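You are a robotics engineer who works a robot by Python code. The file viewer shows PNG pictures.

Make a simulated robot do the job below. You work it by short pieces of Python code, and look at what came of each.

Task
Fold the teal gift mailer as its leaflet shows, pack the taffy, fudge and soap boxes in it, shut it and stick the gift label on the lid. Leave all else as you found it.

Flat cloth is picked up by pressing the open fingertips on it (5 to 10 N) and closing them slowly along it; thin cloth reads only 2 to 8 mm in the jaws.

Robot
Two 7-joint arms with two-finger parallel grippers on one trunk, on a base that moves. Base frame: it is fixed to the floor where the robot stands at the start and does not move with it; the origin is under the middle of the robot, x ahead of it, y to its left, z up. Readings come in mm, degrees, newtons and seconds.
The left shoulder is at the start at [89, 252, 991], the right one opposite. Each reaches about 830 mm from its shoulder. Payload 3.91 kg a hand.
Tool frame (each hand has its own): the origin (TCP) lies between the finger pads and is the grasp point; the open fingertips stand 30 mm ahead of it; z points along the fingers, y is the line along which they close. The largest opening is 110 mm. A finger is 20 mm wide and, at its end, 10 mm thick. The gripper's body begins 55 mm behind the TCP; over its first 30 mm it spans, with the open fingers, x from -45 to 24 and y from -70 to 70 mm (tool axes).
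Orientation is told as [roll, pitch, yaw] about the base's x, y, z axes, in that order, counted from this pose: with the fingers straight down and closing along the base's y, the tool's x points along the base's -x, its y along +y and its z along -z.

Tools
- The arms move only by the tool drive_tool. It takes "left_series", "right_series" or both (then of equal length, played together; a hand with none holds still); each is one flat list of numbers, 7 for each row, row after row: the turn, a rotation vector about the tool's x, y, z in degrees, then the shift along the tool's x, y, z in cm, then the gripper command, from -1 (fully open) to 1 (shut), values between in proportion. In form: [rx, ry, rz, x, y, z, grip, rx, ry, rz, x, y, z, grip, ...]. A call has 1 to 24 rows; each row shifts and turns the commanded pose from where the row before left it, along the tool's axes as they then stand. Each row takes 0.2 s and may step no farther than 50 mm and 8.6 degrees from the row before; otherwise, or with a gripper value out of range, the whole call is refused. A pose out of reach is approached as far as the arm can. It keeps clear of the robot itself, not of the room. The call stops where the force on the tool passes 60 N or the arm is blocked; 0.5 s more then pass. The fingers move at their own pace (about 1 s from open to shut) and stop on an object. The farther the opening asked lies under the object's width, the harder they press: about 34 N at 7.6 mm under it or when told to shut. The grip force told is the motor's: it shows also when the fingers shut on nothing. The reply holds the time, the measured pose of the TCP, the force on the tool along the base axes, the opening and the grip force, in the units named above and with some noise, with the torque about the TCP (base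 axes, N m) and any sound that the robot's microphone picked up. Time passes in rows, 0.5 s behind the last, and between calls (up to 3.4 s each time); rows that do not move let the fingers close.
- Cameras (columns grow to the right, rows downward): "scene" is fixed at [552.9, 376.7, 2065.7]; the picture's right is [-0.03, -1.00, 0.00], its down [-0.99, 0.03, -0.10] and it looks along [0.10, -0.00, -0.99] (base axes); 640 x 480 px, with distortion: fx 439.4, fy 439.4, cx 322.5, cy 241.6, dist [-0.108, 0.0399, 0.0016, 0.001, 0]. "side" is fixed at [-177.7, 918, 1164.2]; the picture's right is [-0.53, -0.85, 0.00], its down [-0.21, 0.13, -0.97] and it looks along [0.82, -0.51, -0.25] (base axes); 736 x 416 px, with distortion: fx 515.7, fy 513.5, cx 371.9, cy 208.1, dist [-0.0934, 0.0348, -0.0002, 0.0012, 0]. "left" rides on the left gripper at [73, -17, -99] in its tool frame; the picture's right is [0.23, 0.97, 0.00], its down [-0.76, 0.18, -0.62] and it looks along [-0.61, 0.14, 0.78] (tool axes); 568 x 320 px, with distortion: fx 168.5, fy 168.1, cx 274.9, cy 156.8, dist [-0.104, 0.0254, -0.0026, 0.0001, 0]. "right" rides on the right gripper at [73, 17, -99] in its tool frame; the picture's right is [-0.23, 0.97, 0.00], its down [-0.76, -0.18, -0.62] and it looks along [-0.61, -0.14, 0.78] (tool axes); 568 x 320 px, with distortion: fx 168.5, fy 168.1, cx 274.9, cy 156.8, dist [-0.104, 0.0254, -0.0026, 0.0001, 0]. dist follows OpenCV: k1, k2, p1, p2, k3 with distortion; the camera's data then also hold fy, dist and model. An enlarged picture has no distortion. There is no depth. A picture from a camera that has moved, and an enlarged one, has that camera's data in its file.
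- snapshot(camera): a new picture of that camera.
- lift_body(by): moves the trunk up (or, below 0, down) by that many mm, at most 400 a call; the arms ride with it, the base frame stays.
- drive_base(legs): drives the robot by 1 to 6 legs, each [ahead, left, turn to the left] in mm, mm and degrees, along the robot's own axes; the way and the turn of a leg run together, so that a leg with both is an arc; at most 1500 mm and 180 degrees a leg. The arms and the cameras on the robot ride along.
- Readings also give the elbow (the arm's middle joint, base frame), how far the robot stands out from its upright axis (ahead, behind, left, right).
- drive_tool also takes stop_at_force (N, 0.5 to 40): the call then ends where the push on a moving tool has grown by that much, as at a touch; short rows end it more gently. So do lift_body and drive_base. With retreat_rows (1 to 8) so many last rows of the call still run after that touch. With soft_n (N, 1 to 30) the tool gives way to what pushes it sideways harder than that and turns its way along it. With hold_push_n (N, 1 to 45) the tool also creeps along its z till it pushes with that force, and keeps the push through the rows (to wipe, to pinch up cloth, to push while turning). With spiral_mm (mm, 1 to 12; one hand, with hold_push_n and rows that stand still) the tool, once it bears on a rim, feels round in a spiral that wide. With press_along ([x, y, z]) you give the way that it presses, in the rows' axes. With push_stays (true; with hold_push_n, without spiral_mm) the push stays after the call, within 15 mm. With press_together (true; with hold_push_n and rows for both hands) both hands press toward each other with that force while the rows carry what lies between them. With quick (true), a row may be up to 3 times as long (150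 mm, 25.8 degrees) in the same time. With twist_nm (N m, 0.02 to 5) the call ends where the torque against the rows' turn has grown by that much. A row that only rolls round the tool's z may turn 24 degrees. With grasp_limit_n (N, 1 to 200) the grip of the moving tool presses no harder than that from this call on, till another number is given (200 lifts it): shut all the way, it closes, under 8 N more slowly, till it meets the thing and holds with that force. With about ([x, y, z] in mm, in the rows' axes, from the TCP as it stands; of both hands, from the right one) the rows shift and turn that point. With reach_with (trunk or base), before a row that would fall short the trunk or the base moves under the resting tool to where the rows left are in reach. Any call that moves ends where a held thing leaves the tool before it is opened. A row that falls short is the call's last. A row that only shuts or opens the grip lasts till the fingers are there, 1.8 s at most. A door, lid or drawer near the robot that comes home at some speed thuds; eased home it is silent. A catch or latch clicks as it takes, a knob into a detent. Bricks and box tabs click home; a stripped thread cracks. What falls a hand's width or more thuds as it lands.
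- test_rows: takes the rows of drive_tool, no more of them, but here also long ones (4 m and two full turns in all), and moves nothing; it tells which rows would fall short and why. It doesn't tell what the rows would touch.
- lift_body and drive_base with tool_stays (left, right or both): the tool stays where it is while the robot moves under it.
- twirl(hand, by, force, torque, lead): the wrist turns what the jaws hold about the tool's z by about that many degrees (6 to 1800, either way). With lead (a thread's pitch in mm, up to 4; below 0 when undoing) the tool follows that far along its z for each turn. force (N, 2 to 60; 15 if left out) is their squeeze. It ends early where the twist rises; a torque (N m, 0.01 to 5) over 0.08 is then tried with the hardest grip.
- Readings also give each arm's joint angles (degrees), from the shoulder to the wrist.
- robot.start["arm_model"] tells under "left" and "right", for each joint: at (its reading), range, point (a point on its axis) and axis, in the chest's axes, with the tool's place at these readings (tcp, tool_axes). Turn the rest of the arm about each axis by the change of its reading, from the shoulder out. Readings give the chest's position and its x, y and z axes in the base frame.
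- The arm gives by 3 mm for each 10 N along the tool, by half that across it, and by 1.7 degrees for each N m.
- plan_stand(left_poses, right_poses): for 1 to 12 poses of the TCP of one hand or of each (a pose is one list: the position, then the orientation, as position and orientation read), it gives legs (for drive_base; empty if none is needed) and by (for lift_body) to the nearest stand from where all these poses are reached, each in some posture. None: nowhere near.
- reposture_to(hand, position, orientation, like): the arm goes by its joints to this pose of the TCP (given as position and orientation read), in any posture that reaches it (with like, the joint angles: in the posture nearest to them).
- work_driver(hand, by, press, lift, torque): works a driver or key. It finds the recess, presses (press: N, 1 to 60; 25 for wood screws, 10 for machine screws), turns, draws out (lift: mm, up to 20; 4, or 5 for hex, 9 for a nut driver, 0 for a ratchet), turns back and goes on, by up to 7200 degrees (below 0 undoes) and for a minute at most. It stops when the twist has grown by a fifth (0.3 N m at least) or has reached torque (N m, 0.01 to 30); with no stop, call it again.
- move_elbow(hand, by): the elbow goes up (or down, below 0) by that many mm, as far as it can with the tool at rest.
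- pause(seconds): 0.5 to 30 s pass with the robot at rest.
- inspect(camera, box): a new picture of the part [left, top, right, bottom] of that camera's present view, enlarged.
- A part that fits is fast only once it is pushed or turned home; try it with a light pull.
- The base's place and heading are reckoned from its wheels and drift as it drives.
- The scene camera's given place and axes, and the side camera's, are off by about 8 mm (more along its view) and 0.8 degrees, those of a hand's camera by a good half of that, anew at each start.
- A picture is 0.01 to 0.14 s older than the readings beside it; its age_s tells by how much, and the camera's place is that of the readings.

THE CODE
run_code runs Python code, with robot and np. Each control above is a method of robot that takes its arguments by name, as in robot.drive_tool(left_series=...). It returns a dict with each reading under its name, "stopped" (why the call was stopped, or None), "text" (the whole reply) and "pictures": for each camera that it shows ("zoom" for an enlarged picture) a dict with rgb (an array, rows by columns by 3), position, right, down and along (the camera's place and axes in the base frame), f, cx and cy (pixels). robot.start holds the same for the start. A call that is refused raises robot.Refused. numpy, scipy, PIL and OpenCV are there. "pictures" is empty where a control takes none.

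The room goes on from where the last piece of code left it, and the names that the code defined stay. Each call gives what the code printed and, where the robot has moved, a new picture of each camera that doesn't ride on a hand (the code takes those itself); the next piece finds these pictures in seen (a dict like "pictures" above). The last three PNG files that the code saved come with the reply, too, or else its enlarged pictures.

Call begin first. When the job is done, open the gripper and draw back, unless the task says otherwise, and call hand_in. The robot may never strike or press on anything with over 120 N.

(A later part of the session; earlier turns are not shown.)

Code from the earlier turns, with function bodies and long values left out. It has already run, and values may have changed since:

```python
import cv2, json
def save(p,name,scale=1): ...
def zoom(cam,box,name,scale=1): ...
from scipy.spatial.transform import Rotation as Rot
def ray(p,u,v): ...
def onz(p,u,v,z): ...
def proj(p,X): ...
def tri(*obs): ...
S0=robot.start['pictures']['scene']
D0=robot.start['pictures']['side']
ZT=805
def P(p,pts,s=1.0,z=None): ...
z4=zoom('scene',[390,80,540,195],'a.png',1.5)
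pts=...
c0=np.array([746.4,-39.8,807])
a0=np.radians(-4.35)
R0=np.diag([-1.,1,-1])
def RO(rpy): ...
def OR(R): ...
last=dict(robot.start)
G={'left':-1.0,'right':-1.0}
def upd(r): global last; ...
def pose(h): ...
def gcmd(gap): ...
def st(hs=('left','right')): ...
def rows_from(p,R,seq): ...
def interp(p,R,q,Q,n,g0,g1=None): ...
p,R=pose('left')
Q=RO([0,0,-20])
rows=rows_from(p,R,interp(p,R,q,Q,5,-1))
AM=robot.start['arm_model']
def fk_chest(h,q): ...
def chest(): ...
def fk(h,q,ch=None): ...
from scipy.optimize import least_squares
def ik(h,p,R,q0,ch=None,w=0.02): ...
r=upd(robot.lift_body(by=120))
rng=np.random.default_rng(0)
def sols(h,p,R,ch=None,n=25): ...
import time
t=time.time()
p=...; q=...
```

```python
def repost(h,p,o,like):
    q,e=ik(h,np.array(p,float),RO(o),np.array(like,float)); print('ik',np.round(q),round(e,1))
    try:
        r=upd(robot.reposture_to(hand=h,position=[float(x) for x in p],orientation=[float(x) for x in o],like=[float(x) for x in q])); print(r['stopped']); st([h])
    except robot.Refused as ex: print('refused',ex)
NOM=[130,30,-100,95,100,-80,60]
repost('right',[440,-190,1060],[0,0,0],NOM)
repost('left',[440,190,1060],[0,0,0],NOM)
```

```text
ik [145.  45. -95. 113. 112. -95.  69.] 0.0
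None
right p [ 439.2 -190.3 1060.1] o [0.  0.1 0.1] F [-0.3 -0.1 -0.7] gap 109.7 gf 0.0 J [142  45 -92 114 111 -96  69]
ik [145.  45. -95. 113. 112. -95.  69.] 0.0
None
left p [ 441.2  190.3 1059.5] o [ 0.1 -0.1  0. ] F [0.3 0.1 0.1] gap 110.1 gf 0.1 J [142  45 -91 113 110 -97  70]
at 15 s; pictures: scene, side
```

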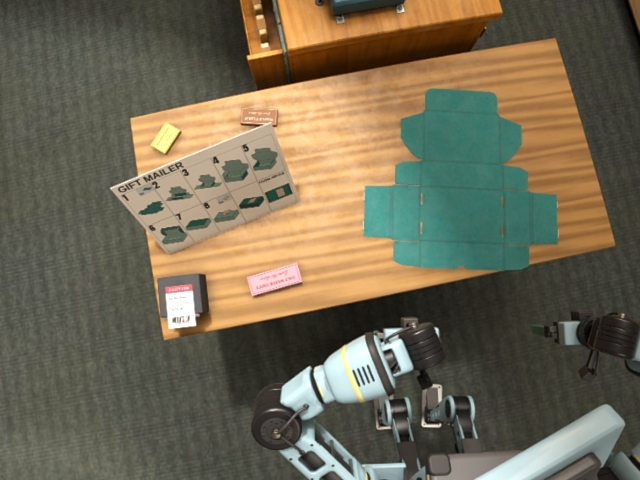

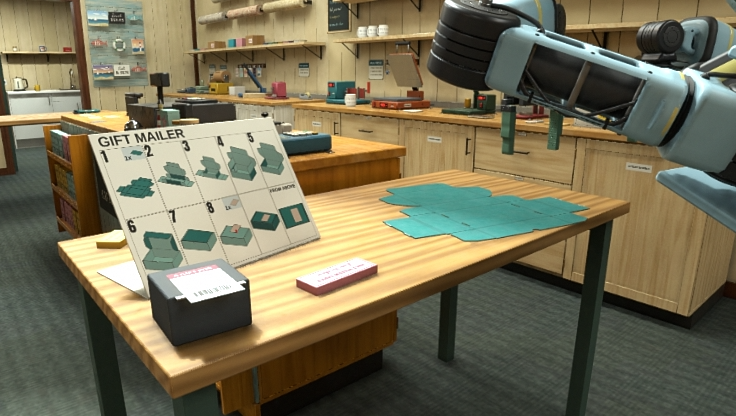

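```python
def flat(rows): return [float(x) for x in np.ravel(rows)]
def nsteps(p,R,q,Q,v,w):
    return max(1,int(np.ceil(np.linalg.norm(np.array(q)-p)/v-1e-6)),int(np.ceil(np.degrees(Rot.from_matrix(R.T@Q).magnitude())/w-1e-6)))
CMD={h:pose(h) for h in ('left','right')}
def run(seqs,**kw):
    """seqs: {hand:[(p,R,g),...]} played from CMD; chunks of 24"""
    n=max(len(s) for s in seqs.values()); r=None
    for h in seqs:
        seqs[h]=list(seqs[h])+[seqs[h][-1]]*(n-len(seqs[h]))
    for i in range(0,n,24):
        a={h+'_series':flat(rows_from(*CMD[h],s[i:i+24])) for h,s in seqs.items()}
        r=upd(robot.drive_tool(**a,**kw))
        for h,s in seqs.items():
            e=s[i:i+24][-1]; CMD[h]=(np.array(e[0],float),e[1]); G[h]=e[2]
        if r['stopped']:
            print('STOPPED:',r['stopped'])
            for h in seqs: CMD[h]=pose(h)
            break
    return r
def seg(h,pts,v=35,w=7,g=None,start=None):
    p,R=start or CMD[h]; out=[]; g0=G[h] if g is None else g
    for t in pts:
        q=np.array(t[0],float); Q=R if t[1] is None else (t[1] if np.shape(t[1])==(3,3) else RO(t[1]))
        if len(t)>2: g0=t[2]
        out+=interp(p,R,q,Q,nsteps(p,R,q,Q,v,w),g0); p,R=q,Q
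    return out
def go(h,q,o=None,g=None,v=35,w=7,**kw): return run({h:seg(h,[(q,o)],v,w,g)},**kw)
def err(h):
    p,R=pose(h); return np.r_[p-CMD[h][0],Rot.from_matrix(R@CMD[h][1].T).as_rotvec(degrees=True)]
def zoomat(cam,X,half,name,scale=1.5,p0=None):
    p0=p0 or {'scene':S0,'side':D0}[cam]
    u,v=proj(p0,X)[0]; H,W=p0['rgb'].shape[:2]; hw=half; hh=half*H/W
    u=np.clip(u,hw,W-hw); v=np.clip(v,hh,H-hh)
    return zoom(cam,[int(u-hw),int(v-hh),int(u+hw),int(v+hh)],name,scale)
go('left',[470,300,900],[0,0,-45]); print(err('left')); st(['left'])
za=zoomat('side',[470,300,1000],160,'a.png'); pa=pose('left')
go('left',[470,300,900],[0,0,45],g=1); print(err('left')); st(['left'])
zb=zoomat('side',[470,300,1000],160,'b.png'); pb=pose('left')
for i in range(3):
    go('left',[470,300,900],[0,0,45],g=1); print(err('left'))
```

```text
[ 1.7  0.3  0.3 -0.2  0.2  0.2]
left p [471.7 300.3 900.3] o [ -0.3   0.  -44.8] F [0.7 0.1 0.2] gap 110.1 gf 0.0 J [122  60 -98 112  90 -85   7]
[-0.6 -1.9  1.3 -0.1 -0.2  0.2]
left p [469.4 298.1 901.3] o [-0.2 -0.1 45.2] F [-0.1  0.7  0.3] gap 0.3 gf 26.5 J [121  60 -96 113  89 -85  98]
[-0.8 -2.1  1.3 -0.1 -0.1 -0.1]
[-0.8 -2.1  1.2 -0.1 -0.1 -0.1]
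[-0.8 -2.   1.3 -0.1 -0.1 -0.1]
at 21 s; pictures: scene, side, a.png, b.png
```

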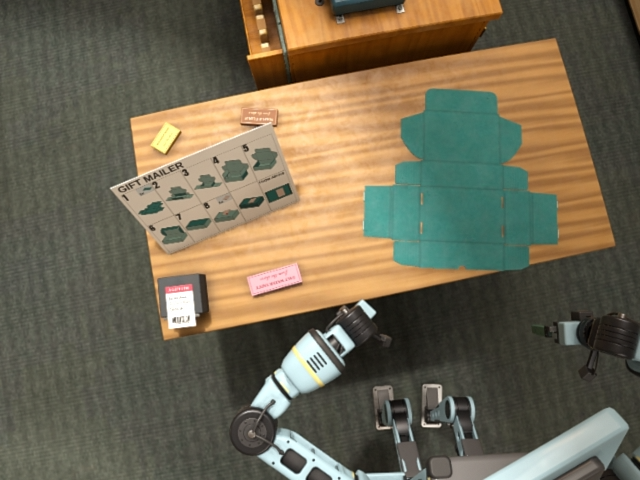

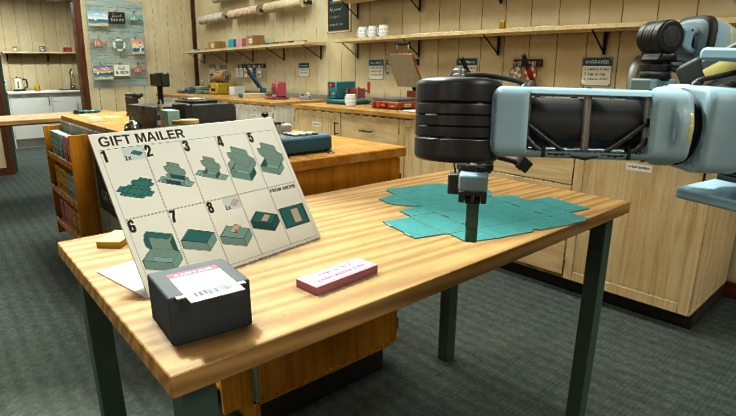

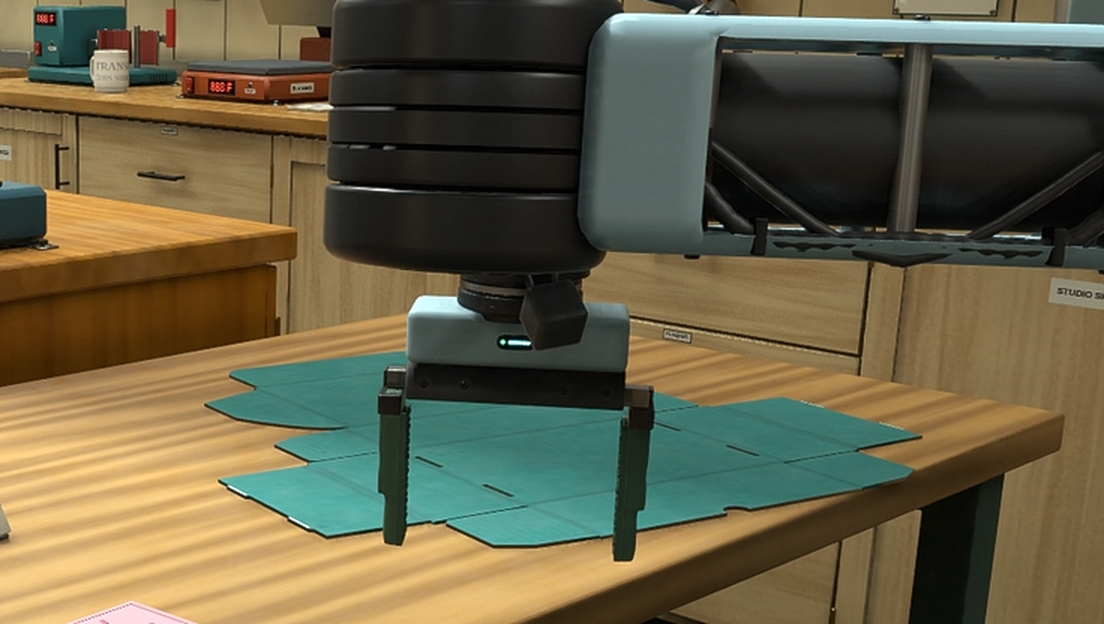

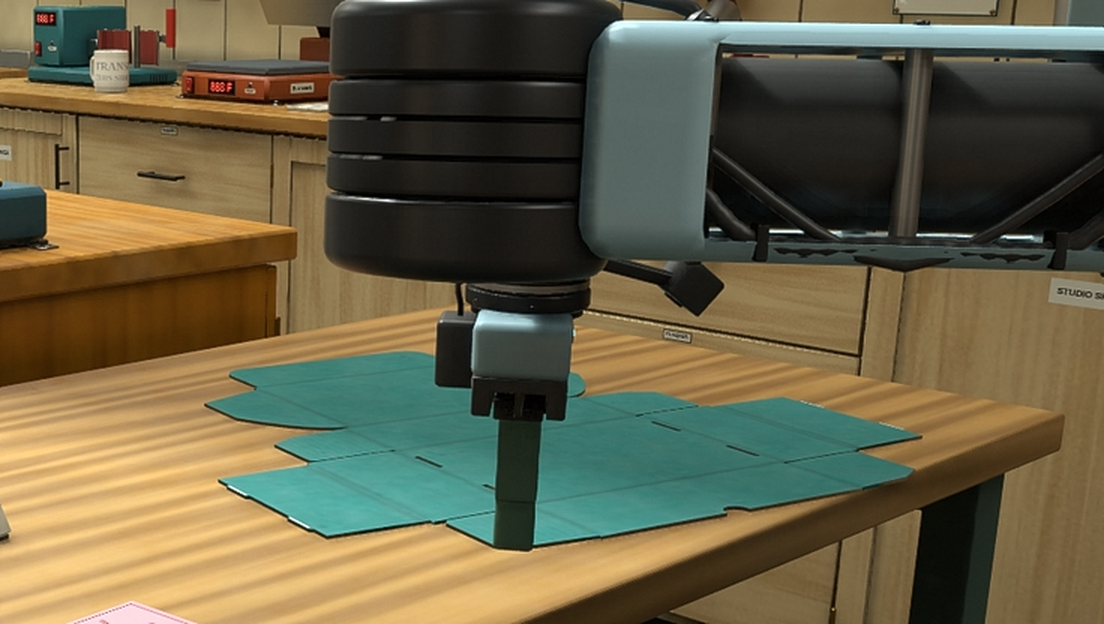

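```python
go('left',[440,200,1000],[0,0,0],g=1)
go('right',[440,-200,1000],[0,0,0],g=1)
r=upd(robot.drive_base(legs=[[250,0,-4.5]])); print(r['text'])
CMD={h:pose(h) for h in ('left','right')}
```

```text
time_s: 25.6
left_position: [693.6, 152.3, 1003.1]
left_orientation: [0.1, 0.0, -4.6]
left_contact_force: [0.4, -0.4, 0.6]
left_moment: [-0.01, -0.04, -0.01]
left_finger_gap: 0.3
left_grip_force: 26.6
left_joint angles: [130.5, 47.5, -87.5, 117.9, 101.7, -95.9, 71.4]
left_elbow: [591.6, 437.7, 1155.0]
right_position: [663.2, -243.7, 1001.6]
right_orientation: [0.1, 0.2, -4.5]
right_contact_force: [0.2, -0.7, -0.9]
right_moment: [0.01, 0.0, 0.02]
right_finger_gap: 0.1
right_grip_force: 25.5
right_joint angles: [135.7, 47.5, -94.3, 117.4, 103.6, -91.8, 69.5]
right_elbow: [509.0, -510.9, 1175.1]
trunk travel left (down, up): [-371.0, 144.0]
robot x, y, heading: [241.1, -7.0, -4.7]
stands out: [489.0, 300.0, 542.0, 543.0]
chest position: [292.6, -13.7, 1116.1]
chest axes: [[0.8689, -0.0712, -0.4898], [0.0816, 0.9967, 0.0], [0.4881, -0.04, 0.8719]]
at 26 s; pictures: scene, side
```

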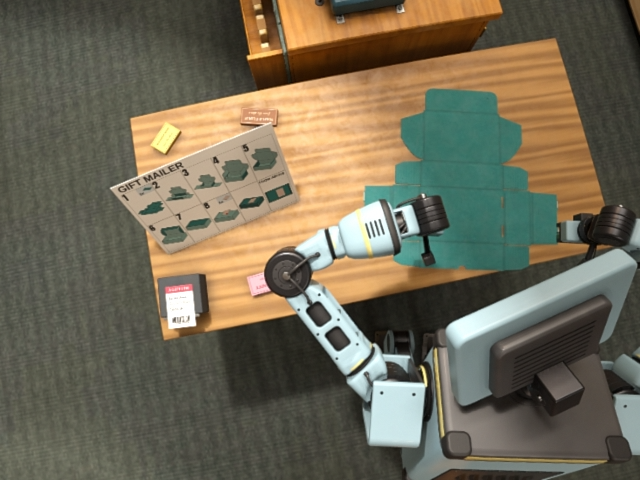

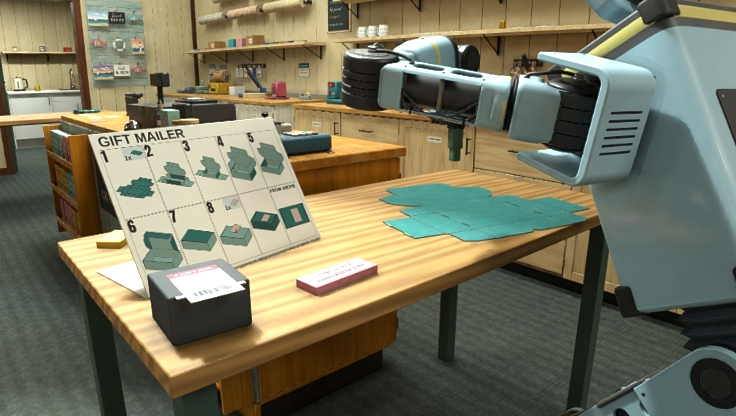

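```python
def fix(hs,n=1,tol=0.4):
    if isinstance(hs,str): hs=[hs]
    for _ in range(n):
        a={}
        for h in hs:
            e=err(h)
            if np.linalg.norm(e[:3])>tol or np.linalg.norm(e[3:])>0.35:
                assert np.linalg.norm(e[:3])<12, e
                a[h+'_series']=flat(rows_from(*pose(h),[(CMD[h][0],CMD[h][1],G[h])]))
        if a: upd(robot.drive_tool(**a))
def go2(L=None,Rr=None,v=35,w=7,gl=None,gr=None,**kw):
    s={}
    if L is not None: s['left']=seg('left',L,v,w,gl)
    if Rr is not None: s['right']=seg('right',Rr,v,w,gr)
    return run(s,**kw)
def force(h,t=0.6):
    upd(robot.pause(seconds=t)); return np.array(last[h+'_contact_force'])
go2([([600,270,860],[0,0,-4.4])],[([720,-400,860],[0,0,-4.4])],gl=0.97,gr=0.97); fix(['left','right']); print(err('left'),err('right'))
for h in ['left','right']:
    p=CMD[h][0].copy(); p[2]=820
    r=go(h,p,v=2,stop_at_force=3); st([h]); print(force(h),pose(h)[0])
print(r['text'])
```

```text
[-0.1 -0.3 -1.6  0.1 -0.1  0.4] [-0.7 -1.4  1.4  0.1 -0.4 -0.1]
STOPPED: stopped in row 17 (left hand): the force on the tool changed by as much as was asked; the commanded pose now lies on the row's line, as far along as the tool got
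left p [597.9 269.1 830.3] o [ 0.1  0.  -4. ] F [-0.1 -0.1  0.8] gap 0.3 gf 26.4 J [110  76 -99 139  74 -80  65]
[-0.2 -0.2  1.1] [598.3 269.1 830.1]
STOPPED: stopped in row 18 (right hand): the force on the tool changed by as much as was asked; the commanded pose now lies on the row's line, as far along as the tool got
right p [ 721.5 -402.3  830.1] o [ 0.1 -0.4 -4.6] F [ 0.6  1.2 -0.5] gap 0.1 gf 25.6 J [ 118   59 -103  100   87  -76   41]
[ 0.3 -0.3  0.4] [ 719.6 -402.   830.4]
time_s: 36.5
left_position: [598.3, 269.0, 830.1]
left_orientation: [0.1, 0.0, -4.0]
left_contact_force: [1.3, 0.2, -0.6]
left_moment: [0.0, 0.02, -0.02]
left_finger_gap: 0.3
left_grip_force: 26.8
left_joint angles: [109.9, 75.8, -99.4, 138.9, 74.2, -79.8, 65.5]
left_elbow: [464.8, 540.5, 1084.5]
right_position: [721.5, -402.3, 830.1]
right_orientation: [0.1, -0.4, -4.6]
right_contact_force: [0.6, 1.2, -0.5]
right_moment: [0.0, 0.05, -0.03]
right_finger_gap: 0.1
right_grip_force: 25.6
right_joint angles: [117.8, 59.3, -102.7, 99.5, 86.8, -76.0, 40.6]
right_elbow: [461.6, -549.0, 1092.8]
right joints allow a turn about the tool's z of: [130.0, -210.0]
trunk travel left (down, up): [-370.0, 144.0]
robot x, y, heading: [241.5, -7.0, -4.7]
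stands out: [563.0, 301.0, 634.0, 595.0]
chest position: [292.4, -13.7, 1115.7]
chest axes: [[0.8689, -0.0712, -0.4898], [0.0817, 0.9967, 0.0], [0.4882, -0.04, 0.8718]]
stopped in row 18 (right hand): the force on the tool changed by as much as was asked; the commanded pose now lies on the row's line, as far along as the tool got
at 37 s; pictures: scene, side
```

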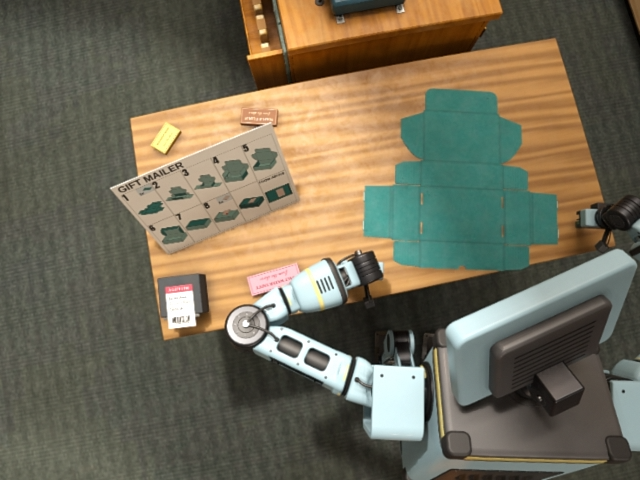

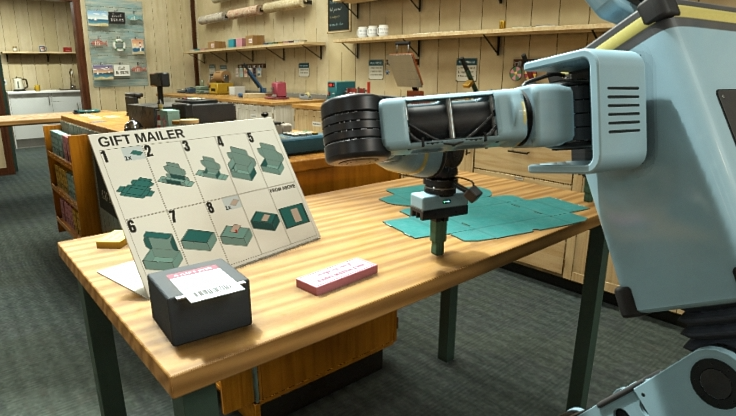

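```python
ZT=800
def snap(h,box=None):
    r=robot.snapshot(camera=h) if box is None else robot.inspect(camera=h,box=box)
    p=dict(r['pictures'][h if box is None else 'zoom']); p['cam']=h
    if h in('left','right'):
        if h+'_position' in r: upd(r)
        p['hand']=pose(h)
    return p
go2([([620,280,950],[0,0,-4.4])],[([700,-400,950],[0,0,-4.4])],gl=-1,gr=-1)
CAL=[]
for h,sg in (('left',1),('right',-1)):
    for (x,y,z,o) in [(640,-40+sg*120,930,[0,0,-4]),(730,-40+sg*60,980,[0,0,-sg*60]),(800,-40+sg*40,900,[0,0,-sg*110]),(740,-40+sg*20,900,[0,0,sg*50]),(780,-40+sg*80,960,[0,0,0])]:
        go(h,[x,y,z],o); robot.pause(seconds=0.5); upd(robot.pause(seconds=0.5))
        CAL.append(snap(h,[120,20,440,200]))
    go(h,[660,-30+sg*330,980],[0,0,-4.4])
def mosaic(ps,name,cols=2,scale=1):
    ims=[np.asarray(p['rgb'] if isinstance(p,dict) else p) for p in ps]
    H=max(i.shape[0] for i in ims);W=max(i.shape[1] for i in ims)
    rows=(len(ims)+cols-1)//cols; M=np.zeros((rows*H,cols*W,3),np.uint8)
    for k,i in enumerate(ims): M[k//cols*H:k//cols*H+i.shape[0],k%cols*W:k%cols*W+i.shape[1]]=i
    save({'rgb':M},name,scale)
mosaic(CAL,'a.png',3); print({k:v for k,v in CAL[0].items() if k!='rgb'}); st()
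```

```text
{'position': array([ 564.2,   67.3, 1026.4]), 'right': array([-0.2,  1. , -0. ]), 'down': array([0.8, 0.1, 0.6]), 'along': array([ 0.6,  0.1, -0.8]), 'f': 268.7, 'cx': 274.9, 'cy': 241.9, 'age_s': 0.02, 'cam': 'left', 'hand': (array([640. ,  80. , 927.9]), array([[-1. ,  0.1,  0. ],
       [ 0.1,  1. ,  0. ],
       [-0. ,  0. , -1. ]]))}
left p [661.1 301.8 981. ] o [ 0.1  0.1 -4.3] F [0.6 0.  0.6] gap 109.9 gf 0.1 J [120  75 -79 126  97 -99  52]
right p [ 659.9 -356.5  980. ] o [ 0.1 -0.2 -4.6] F [ 0.4 -0.2  0.1] gap 110.0 gf 0.1 J [128  64 -90 117  97 -95  53]
at 79 s; pictures: scene, side, a.png
```

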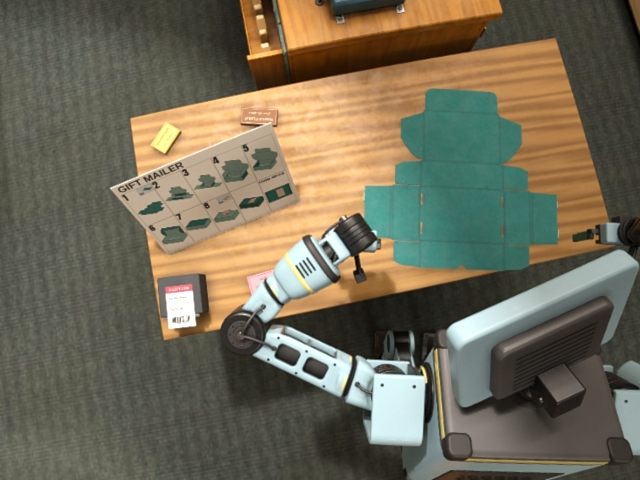

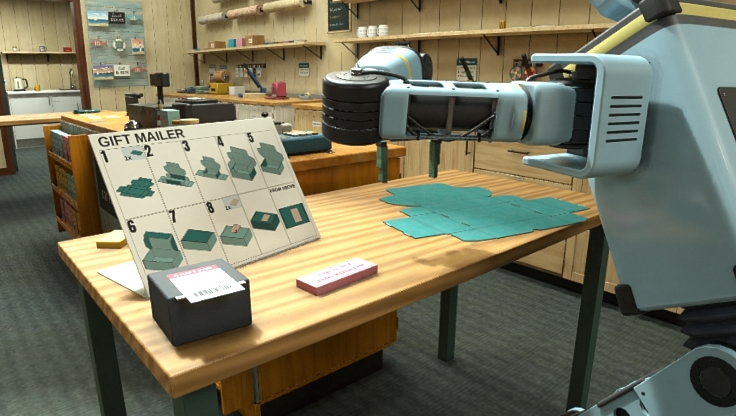

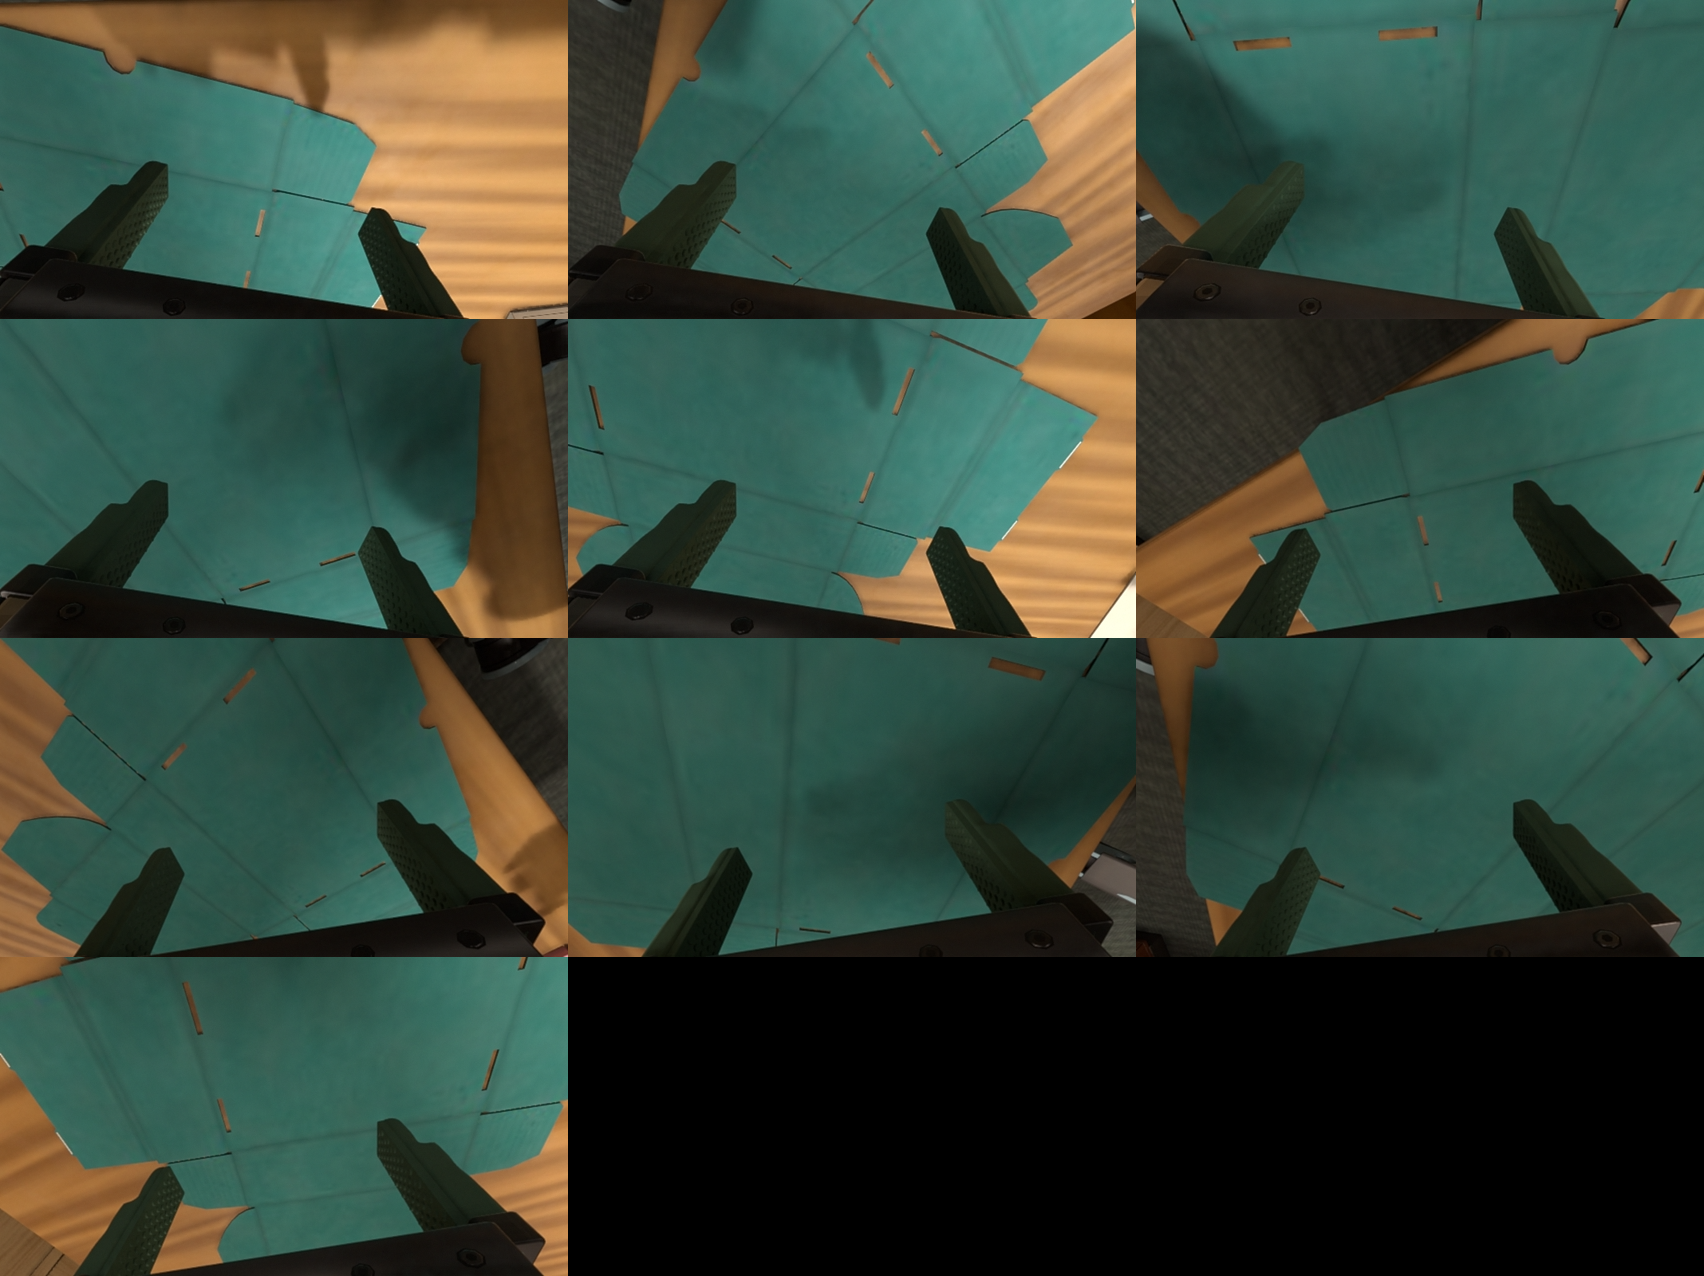

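```python
# outline half (v>=0), blank coords
HALF=np.array([(-149,0),(-151.5,8),(-159.8,11.5),(-159.8,125.5),(-158,125.6),(-153,176),(-141,202),(-89,202),(-84.5,198),(-82.5,198),(-82.5,208),(-79,208),(-75.5,290.5),
 (75.5,290.5),(79,208),(82.5,208),(82.5,198),(84.5,198),(89,202),(141,202),(153,176),(158,125.6),(160,118),(164,122),(170,140),(180,153),(195,166),(210,177),(229,186.3),(286,186.3),(311,117.5),(317.5,117),(317.5,111.5),(370,111.5),(380,109),(387,101),(389.8,91),(389.8,0)],float)
SLOT=np.array([26.5,60,119,124.])
def segs_model(H,S):
    a=[H[:-1]];b=[H[1:]]
    for s in(1,-1):
        q=np.array([(s*S[0],S[2]),(s*S[1],S[2]),(s*S[1],S[3]),(s*S[0],S[3]),(s*S[0],S[2])]);a.append(q[:-1]);b.append(q[1:])
    return np.vstack(a),np.vstack(b)
def contour(p,thr=26):
    im=np.asarray(p['rgb']).astype(np.float32); s=cv2.GaussianBlur(im[...,1]-im[...,0],(0,0),0.7)
    s4=cv2.resize(s,None,fx=3,fy=3,interpolation=cv2.INTER_LINEAR)
    cs,_=cv2.findContours((s4>thr).astype(np.uint8),cv2.RETR_LIST,cv2.CHAIN_APPROX_NONE)
    pts=np.vstack([c[:,0] for c in cs if len(c)>60]).astype(float); pts=(pts+.5)/3-.5
    H,W=s.shape; ok=(pts[:,0]>3)&(pts[:,0]<W-4)&(pts[:,1]>3)&(pts[:,1]<H-4)
    if p.get('cam') in('left','right'):
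        m=np.zeros((H,W),np.uint8)
        poly=np.array([(0,235),(50,235),(105,175),(150,152),(176,155),(176,205),(135,262),(372,290),(350,235),(368,200),(392,200),(425,240),(475,310),(568,330),(0,330)])
        if p['cam']=='right': poly[:,0]=546-poly[:,0]; poly=np.vstack([poly,[(568,330),(568,235)]])
        cv2.fillPoly(m,[poly.astype(np.int32)],1); m=cv2.dilate(m,np.ones((9,9)))
        ok&=m[pts[:,1].astype(int).clip(0,H-1),pts[:,0].astype(int).clip(0,W-1)]==0
    return pts[ok][::12]
FIXP=[]
for cam,box in [('scene',[340,70,580,290]),('scene',[355,170,485,275]),('scene',[440,170,570,275]),('scene',[390,80,540,195]),('side',[370,165,610,260])]:
    FIXP.append(snap(cam,box))
ALL=CAL+FIXP; CT=[contour(p) for p in ALL]
CC={c:np.zeros(6) for c in('left','right','scene','side')}  # corrections in camera axes (mm, deg)
def corr(p,c=None):
    c=CC[p['cam']] if c is None else c
    A=np.stack([p['right'],p['down'],p['along']],1); U,_,Vt=np.linalg.svd(A); A=U@Vt
    B=A@Rot.from_rotvec(c[3:],degrees=True).as_matrix(); q=dict(p)
    q['position']=np.array(p['position'])+A@c[:3]; q['right'],q['down'],q['along']=B.T; return q
def backp(p,uv,z):
    d=np.array(p['along'])+np.outer((uv[:,0]-p['cx'])/p['f'],p['right'])+np.outer((uv[:,1]-p['cy'])/p['f'],p['down'])
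    t=(z-p['position'][2])/d[:,2]; return p['position']+d*t[:,None],t/p['f']*np.sqrt(np.linalg.norm(d,axis=1)/np.abs(d[:,2]))
def sdist(X,a,b):
    ab=b-a;L=(ab**2).sum(1);t=np.clip(((X[:,None]-a)*ab).sum(2)/L,0,1);D=X[:,None]-(a+t[...,None]*ab)
    d=np.linalg.norm(D,axis=2);k=d.argmin(1);i=np.arange(len(X))
    return d[i,k]*np.sign(ab[k,0]*D[i,k,1]-ab[k,1]*D[i,k,0]),k
cams=['left','right','scene','side']
def resid(x,keep=None,free=True,full=False):
    cc={c:x[3+6*i:9+6*i] for i,c in enumerate(cams)}
    H=HALF+(x[27:27+HALF.size].reshape(-1,2) if free else 0); S=SLOT+(x[-4:] if free else 0); a,b=segs_model(H,S); out=[];uvs=[]
    ca,sa=np.cos(np.radians(x[2])),np.sin(np.radians(x[2]))
    for k,(p,uv) in enumerate(zip(ALL,CT)):
        if keep is not None: uv=uv[keep[k]]
        X,fp=backp(corr(p,cc[p['cam']]),uv,802); X=X[:,:2]-x[:2]
        U=np.stack([ca*X[:,0]+sa*X[:,1],-sa*X[:,0]+ca*X[:,1]],1); uvs.append(U.copy()); U[:,1]=np.abs(U[:,1])
        d,_=sdist(U,a,b); out.append(d if full else d/np.maximum(fp,0.7))
    if full: return out,uvs
    pr=np.concatenate([x[3+6*i:9+6*i]/np.array([3,3,3,.3,.3,.3] if i<2 else [8,8,12,.6,.6,.6]) for i in range(4)])
    return np.concatenate(out+[pr]+([x[27:]/1.0] if free else []))
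x=np.r_[747,-41,-4.35,np.zeros(24)]
t=time.time()
for th,fs in((25,4),(8,1.5),(3,0.7)):
    keep=[np.abs(d)<th for d in resid(x,None,False,True)[0]]
    x=least_squares(resid,x,args=(keep,False),loss='soft_l1',f_scale=fs,max_nfev=12,diff_step=None).x; print(x[:3],x[3:].reshape(4,6),[int(k.sum()) for k in keep],time.time()-t)
print([round(float(np.median(np.abs(d))),2) for d in resid(x,None,False,True)[0]])
```

```text
[755.4 -45.9  -4.3] [[  6.    1.2  -0.9   0.1  -0.9   0.3]
 [ -4.5 -11.2  -2.2  -1.7   0.6   0.6]
 [ -6.2  -7.6  -0.7   0.    0.4   0.1]
 [  0.1  -0.1  -0.8  -0.4   0.5  -0.2]] [131, 212, 137, 88, 219, 160, 222, 156, 108, 195, 442, 376, 389, 419, 180] 3.355647087097168
[756.9 -45.8  -3.7] [[ 2.9  2.2 -1.1  0.3 -0.3  0. ]
 [ 0.3 -0.8 -0.4  0.1  0.3  0.1]
 [ 0.7 -7.  -2.2 -0.   0.1 -0.4]
 [ 7.7 -0.6 -5.9 -0.4  0.1 -0.3]] [131, 201, 116, 78, 198, 154, 221, 68, 89, 193, 435, 326, 353, 388, 439] 5.628093242645264
[756.8 -45.7  -3.7] [[ 2.8  1.9 -1.3  0.2 -0.2 -0. ]
 [ 0.8 -0.5 -0.3  0.1  0.3  0.1]
 [ 1.7 -6.7 -2.6 -0.   0.1 -0.5]
 [ 8.9 -0.5 -6.3 -0.4  0.1 -0.3]] [131, 201, 113, 66, 195, 153, 221, 62, 71, 192, 432, 312, 345, 381, 433] 6.970559120178223
[0.44, 0.63, 2.38, 8.6, 0.79, 0.43, 0.67, 24.79, 26.28, 0.65, 1.02, 0.59, 0.67, 0.48, 0.93]
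at 79 s; pictures: 089_zoom.png, 090_zoom.png, 091_zoom.png
```

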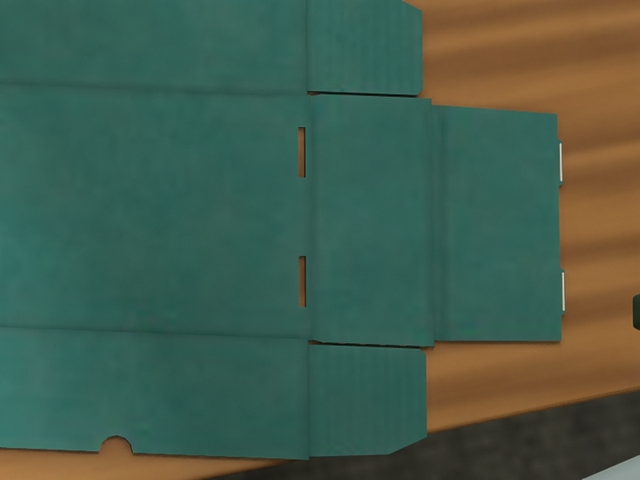

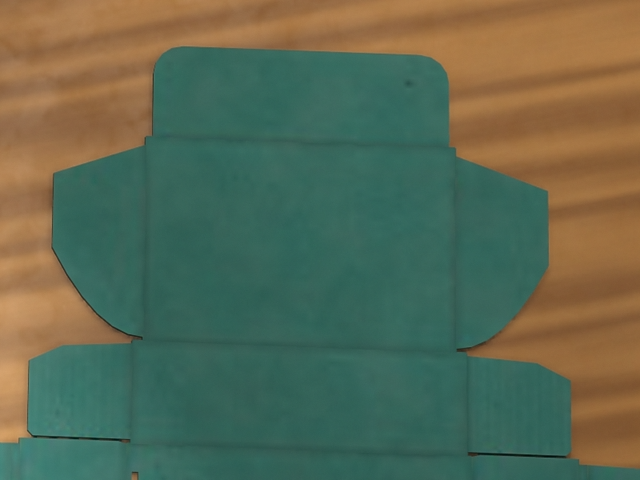

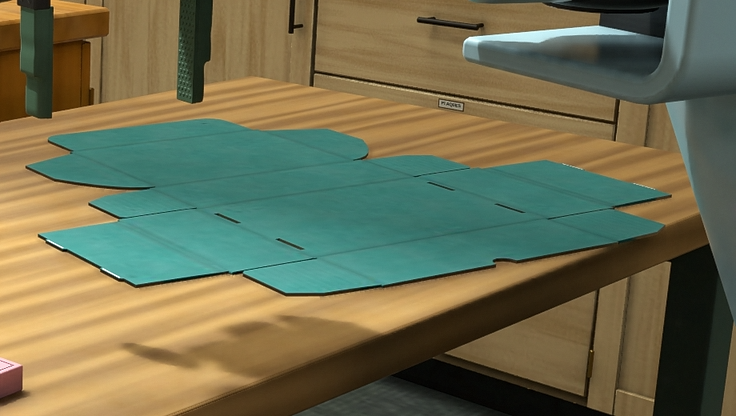

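```python
x=np.r_[x[:27],np.zeros(HALF.size+4)]
keep=[np.abs(d)<2.5 for d in resid(x,None,True,True)[0]]
x=least_squares(resid,x,args=(keep,True),loss='soft_l1',f_scale=0.6,max_nfev=10).x
print(x[:3]); np.set_printoptions(precision=2); print(x[3:27].reshape(4,6)); np.set_printoptions(precision=1)
HF=HALF+x[27:27+HALF.size].reshape(-1,2); SF=SLOT+x[-4:]; print(HF.T,SF)
for i,c in enumerate(cams): CC[c]=x[3+6*i:9+6*i].copy()
BP=x[:3].copy()
ds,uvs=resid(x,None,True,True); print([round(float(np.median(np.abs(d[k]))),2) for d,k in zip(ds,keep)])
# rectified close view of left wing, from the hand camera
def B(u,v=None,w=0):
    if v is None: u,v,w=u
    a=np.radians(BP[2]); return np.array([BP[0]+np.cos(a)*u-np.sin(a)*v,BP[1]+np.sin(a)*u+np.cos(a)*v,ZT+w])
def toB(X):
    return Rot.from_euler('z',-BP[2],degrees=True).apply(np.array(X,float)-[BP[0],BP[1],ZT])
def rect(p,u0,u1,v0,v1,w=2,s=4,grid=20):
    p=corr(p); U,V=np.meshgrid(np.arange(u1,u0,-1/s),np.arange(v1,v0,-1/s),indexing='ij')
    X=Rot.from_euler('z',BP[2],degrees=True).apply(np.stack([U.ravel(),V.ravel(),np.full(U.size,w)],1))+[BP[0],BP[1],ZT]-p['position']
    zz=np.maximum(X@p['along'],1e-3); mu=(X@p['right']/zz*p['f']+p['cx']).reshape(U.shape).astype(np.float32); mv=(X@p['down']/zz*p['f']+p['cy']).reshape(U.shape).astype(np.float32)
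    im=cv2.remap(np.asarray(p['rgb']),mu,mv,cv2.INTER_CUBIC)
    for u in np.arange(np.ceil(u0/grid)*grid,u1,grid):
        y=int(round((u1-u)*s)); cv2.line(im,(0,y),(12,y),(255,255,255)); cv2.putText(im,str(int(u)),(14,y+4),0,0.4,(255,255,255))
    for v in np.arange(np.ceil(v0/grid)*grid,v1,grid):
        xx=int(round((v1-v)*s)); cv2.line(im,(xx,0),(xx,12),(255,255,255)); cv2.putText(im,str(int(v)),(xx-10,24),0,0.4,(255,255,255))
    return im
save({'rgb':rect(CAL[4],-100,100,80,310,s=5)},'a.png')
save({'rgb':rect(FIXP[1],-100,100,80,310,s=5)},'b.png')
```

```text
[756.7 -45.8  -3.7]
[[ 3.    1.05 -1.95  0.03 -0.27 -0.07]
 [ 0.69 -0.9  -0.9  -0.01  0.27  0.06]
 [ 3.17 -2.92 -4.69  0.1   0.   -0.56]
 [10.05 -0.04 -8.49 -0.38  0.01 -0.34]]
[[-148.8 -151.4 -159.9 -159.8 -158.1 -154.4 -142.5  -88.5  -84.7  -82.6  -82.3  -78.4  -75.1   74.9   77.8   81.7   82.4   84.4   88.9  141.7  153.7  157.2
   162.9  164.4  170.5  181.4  195.5  210.4  230.2  287.4  312.   319.4  317.9  370.2  380.2  387.7  390.9  391. ]
 [   0.1    8.6   12.1  125.6  125.6  177.5  201.9  202.   197.2  196.1  207.9  207.7  291.3  291.3  207.9  207.2  197.1  197.1  201.9  201.7  177.1  127.7
   117.3  121.8  139.   152.2  164.6  175.   186.1  186.1  117.3  116.8  111.6  111.6  109.   101.4   91.1    0. ]] [ 25.8  60.8 118.9 125.1]
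[0.22, 0.29, 0.46, 0.9, 0.31, 0.28, 0.35, 0.29, 0.52, 0.36, 0.73, 0.18, 0.12, 0.13, 0.5]
at 79 s; pictures: a.png, b.png
```

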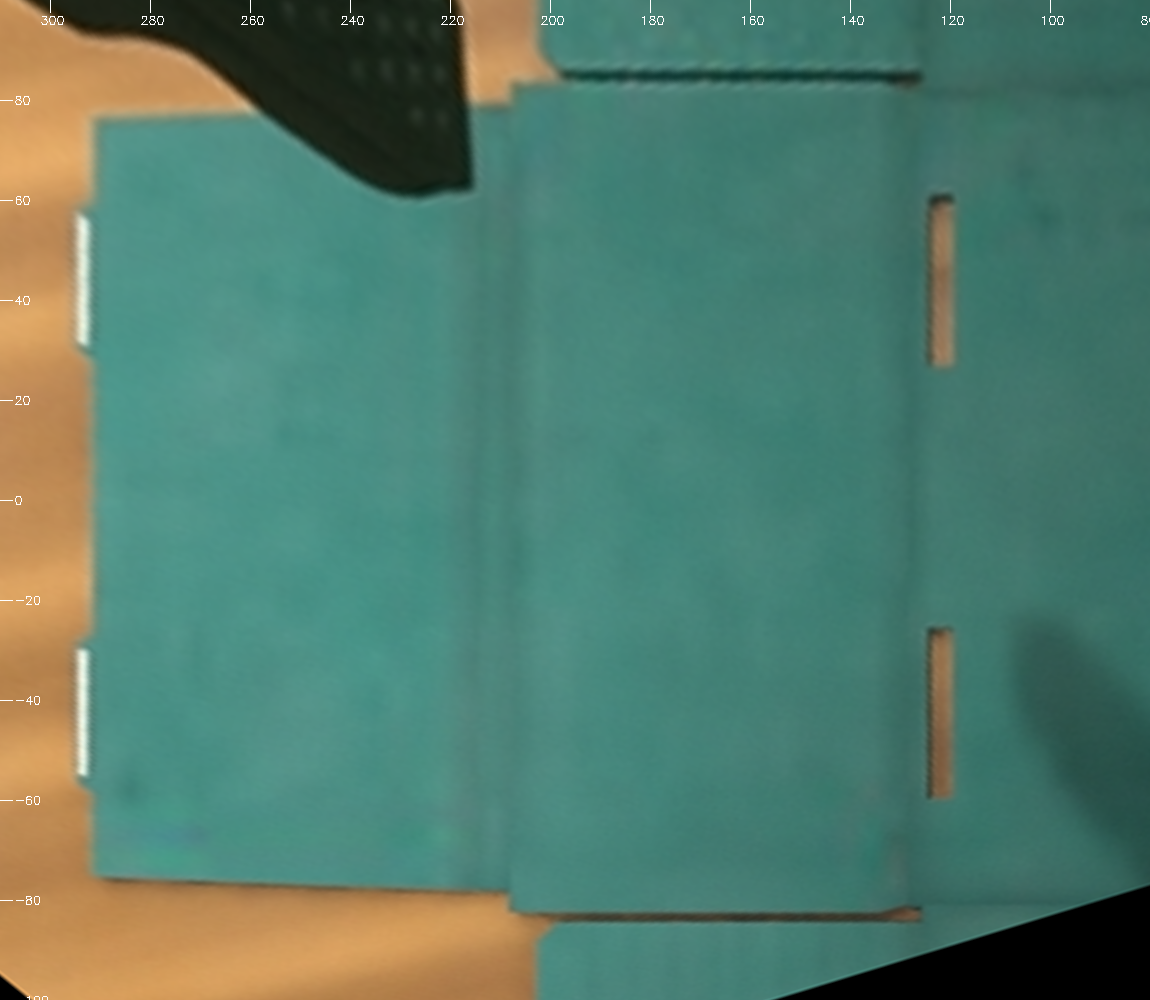

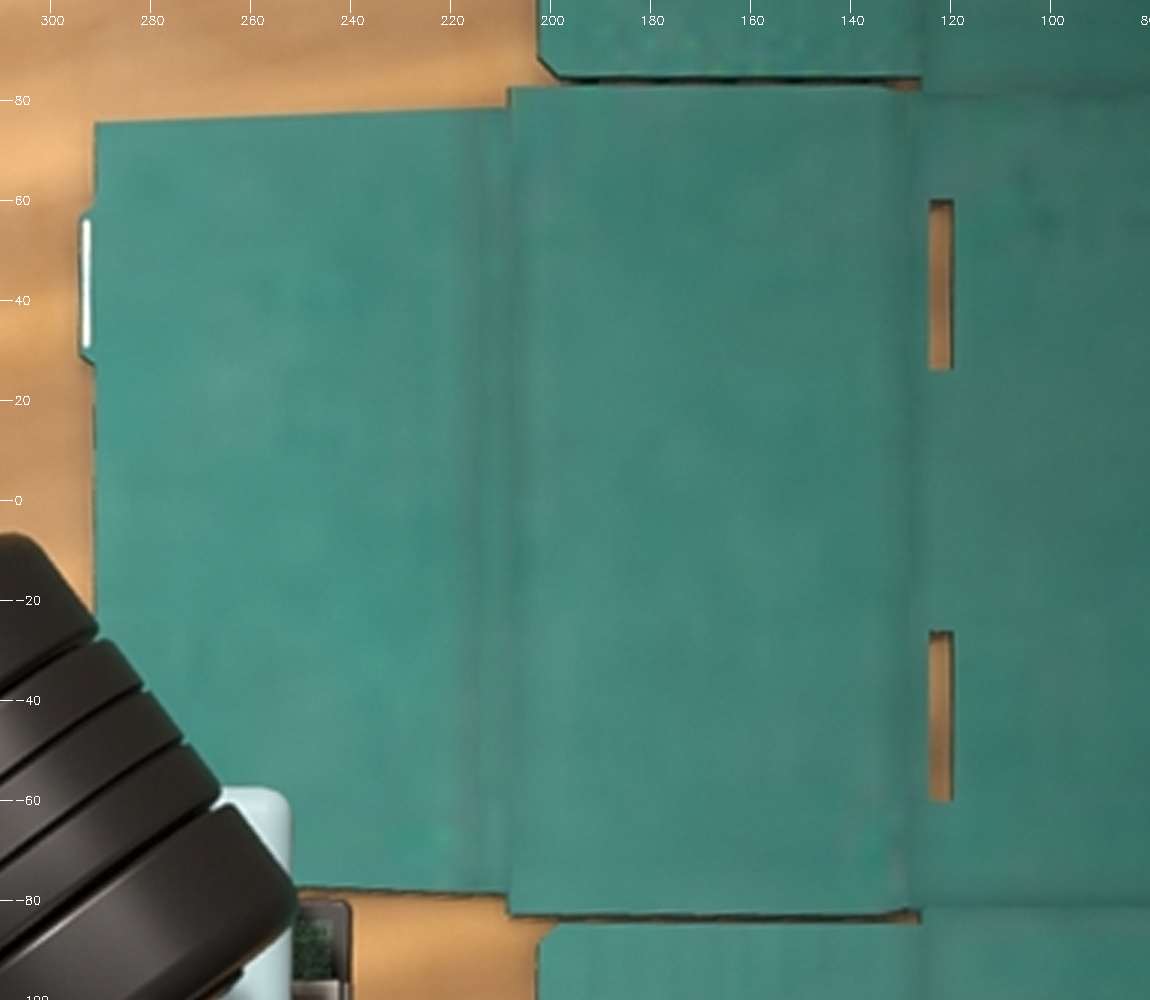

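```python
def unit(a): a=np.array(a,float); return a/np.linalg.norm(a)
def RB(): return Rot.from_euler('z',BP[2],degrees=True).as_matrix()
def ori(z,x):
    z=unit(z); x=np.array(x,float); x=unit(x-z*(x@z)); return RB()@np.stack([x,np.cross(z,x),z],1)
def TB(tip,R,off=(0,0,30)): return (B(tip)-R@np.array(off,float),R)
sd=lambda a:np.sin(np.radians(a)); cd=lambda a:np.cos(np.radians(a))
def tipB(h,off=(0,0,30)):
    p,R=pose(h); return toB(p+R@np.array(off,float))
def hand_pts(h,p,R,gap):
    # spheres (x,y,z,r) in tool axes
    S=[(0,0,z,72) for z in(-165,-200,-230)]+[(x,y,z,20) for x in(-28,6) for y in(-38,0,38) for z in(-73,-92)]+[(73,-17 if h=='left' else 17,-103,22),(45,0,-115,12)]
    S+=[(0,s*(gap/2+6),z,10) for s in(1,-1) for z in(22,5,-12,-30,-48)]+[(0,s*(gap/2+6),-60,14) for s in (1,-1)]
    S+=[(50*np.cos(a),50*np.sin(a),-135,22) for a in np.arange(0,6.28,0.6)]
    S=np.array(S,float); return S[:,:3]@R.T+p,S[:,3]
def hh(pl,pr,gl=110,gr=110):
    a,ra=hand_pts('left',*pl,gl); b,rb=hand_pts('right',*pr,gr)
    return float((np.linalg.norm(a[:,None]-b,axis=2)-ra[:,None]-rb).min())
def still(h,n,g=None,**kw): return run({h:[(CMD[h][0],CMD[h][1],G[h] if g is None else g)]*n},**kw)
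def hold(h,N=15,n=8):
    d=CMD[h][1].T@np.array([0,0,-1.])
    r=still(h,n,hold_push_n=N,press_along=[float(a) for a in d],push_stays=True); CMD[h]=pose(h); return r
def show(h,name,box=(120,20,440,200),scale=2):
    p=snap(h,list(box)); save(p,name,scale); return p
RH=ori((0,sd(30),-cd(30)),(0,-1,0))
RL=ori((sd(2),0,-cd(2)),(0,1,0))
ph=TB((20,-40,2),RH,(10,0,30)); pl=TB((-166,50,0),RL,(0,-55,30))
print(hh(pl,ph,110,70),hh(TB((-40,50,55),RL,(0,-55,30)),ph,110,70))
go2([TB((-166,120,100),RL,(0,-55,30))],[TB((20,-60,100),RH,(10,0,30))],gl=-1,gr=gcmd(70))
go('right',*TB((20,-40,10),RH,(10,0,30))); fix('right'); st()
r=hold('right',15,12); print(r['text'].split('\n')[-1]); st(['right']); print(tipB('right',(10,0,30)))
go('left',*TB((-166,50,10),RL,(0,-55,30))); fix('left'); print(tipB('left',(0,-55,30))); st()
show('left','a.png')
```

```text
59.754859451952555 41.837281414500694
left p [652.   81.  931.4] o [  1.9   0.  -93.6] F [-0.2  0.  -0.4] gap 109.9 gf 0.0 J [117  37 -84 125  89 -94  -2]
right p [775.5 -94.2 840.5] o [ -0.3 -30.1  86.5] F [-0.3  0.6 -0.5] gap 70.1 gf 0.0 J [104  29 -86  90  94 -61 -35]
chest axes: [[0.8699, -0.0712, -0.488], [0.0817, 0.9967, 0.0001], [0.4863, -0.0399, 0.8729]]
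right p [774.6 -94.1 833.7] o [ -0.1 -30.3  86.4] F [-1.2 -2.5 15.2] gap 70.2 gf 0.0 J [104  29 -86  89  94 -60 -36]
[ 21.  -40.6   2.8]
[-165.    48.1   10. ]
left p [649.    9.4 841.8] o [  1.9  -0.1 -93.6] F [ 0.2 -0.9  0.4] gap 109.9 gf 0.1 J [109  24 -92 116  77 -88   3]
right p [774.6 -94.1 833.7] o [ -0.1 -30.3  86.4] F [-0.9 -2.1 15.1] gap 70.2 gf 0.0 J [104  29 -86  90  94 -61 -36]
at 88 s; pictures: scene, side, a.png
```

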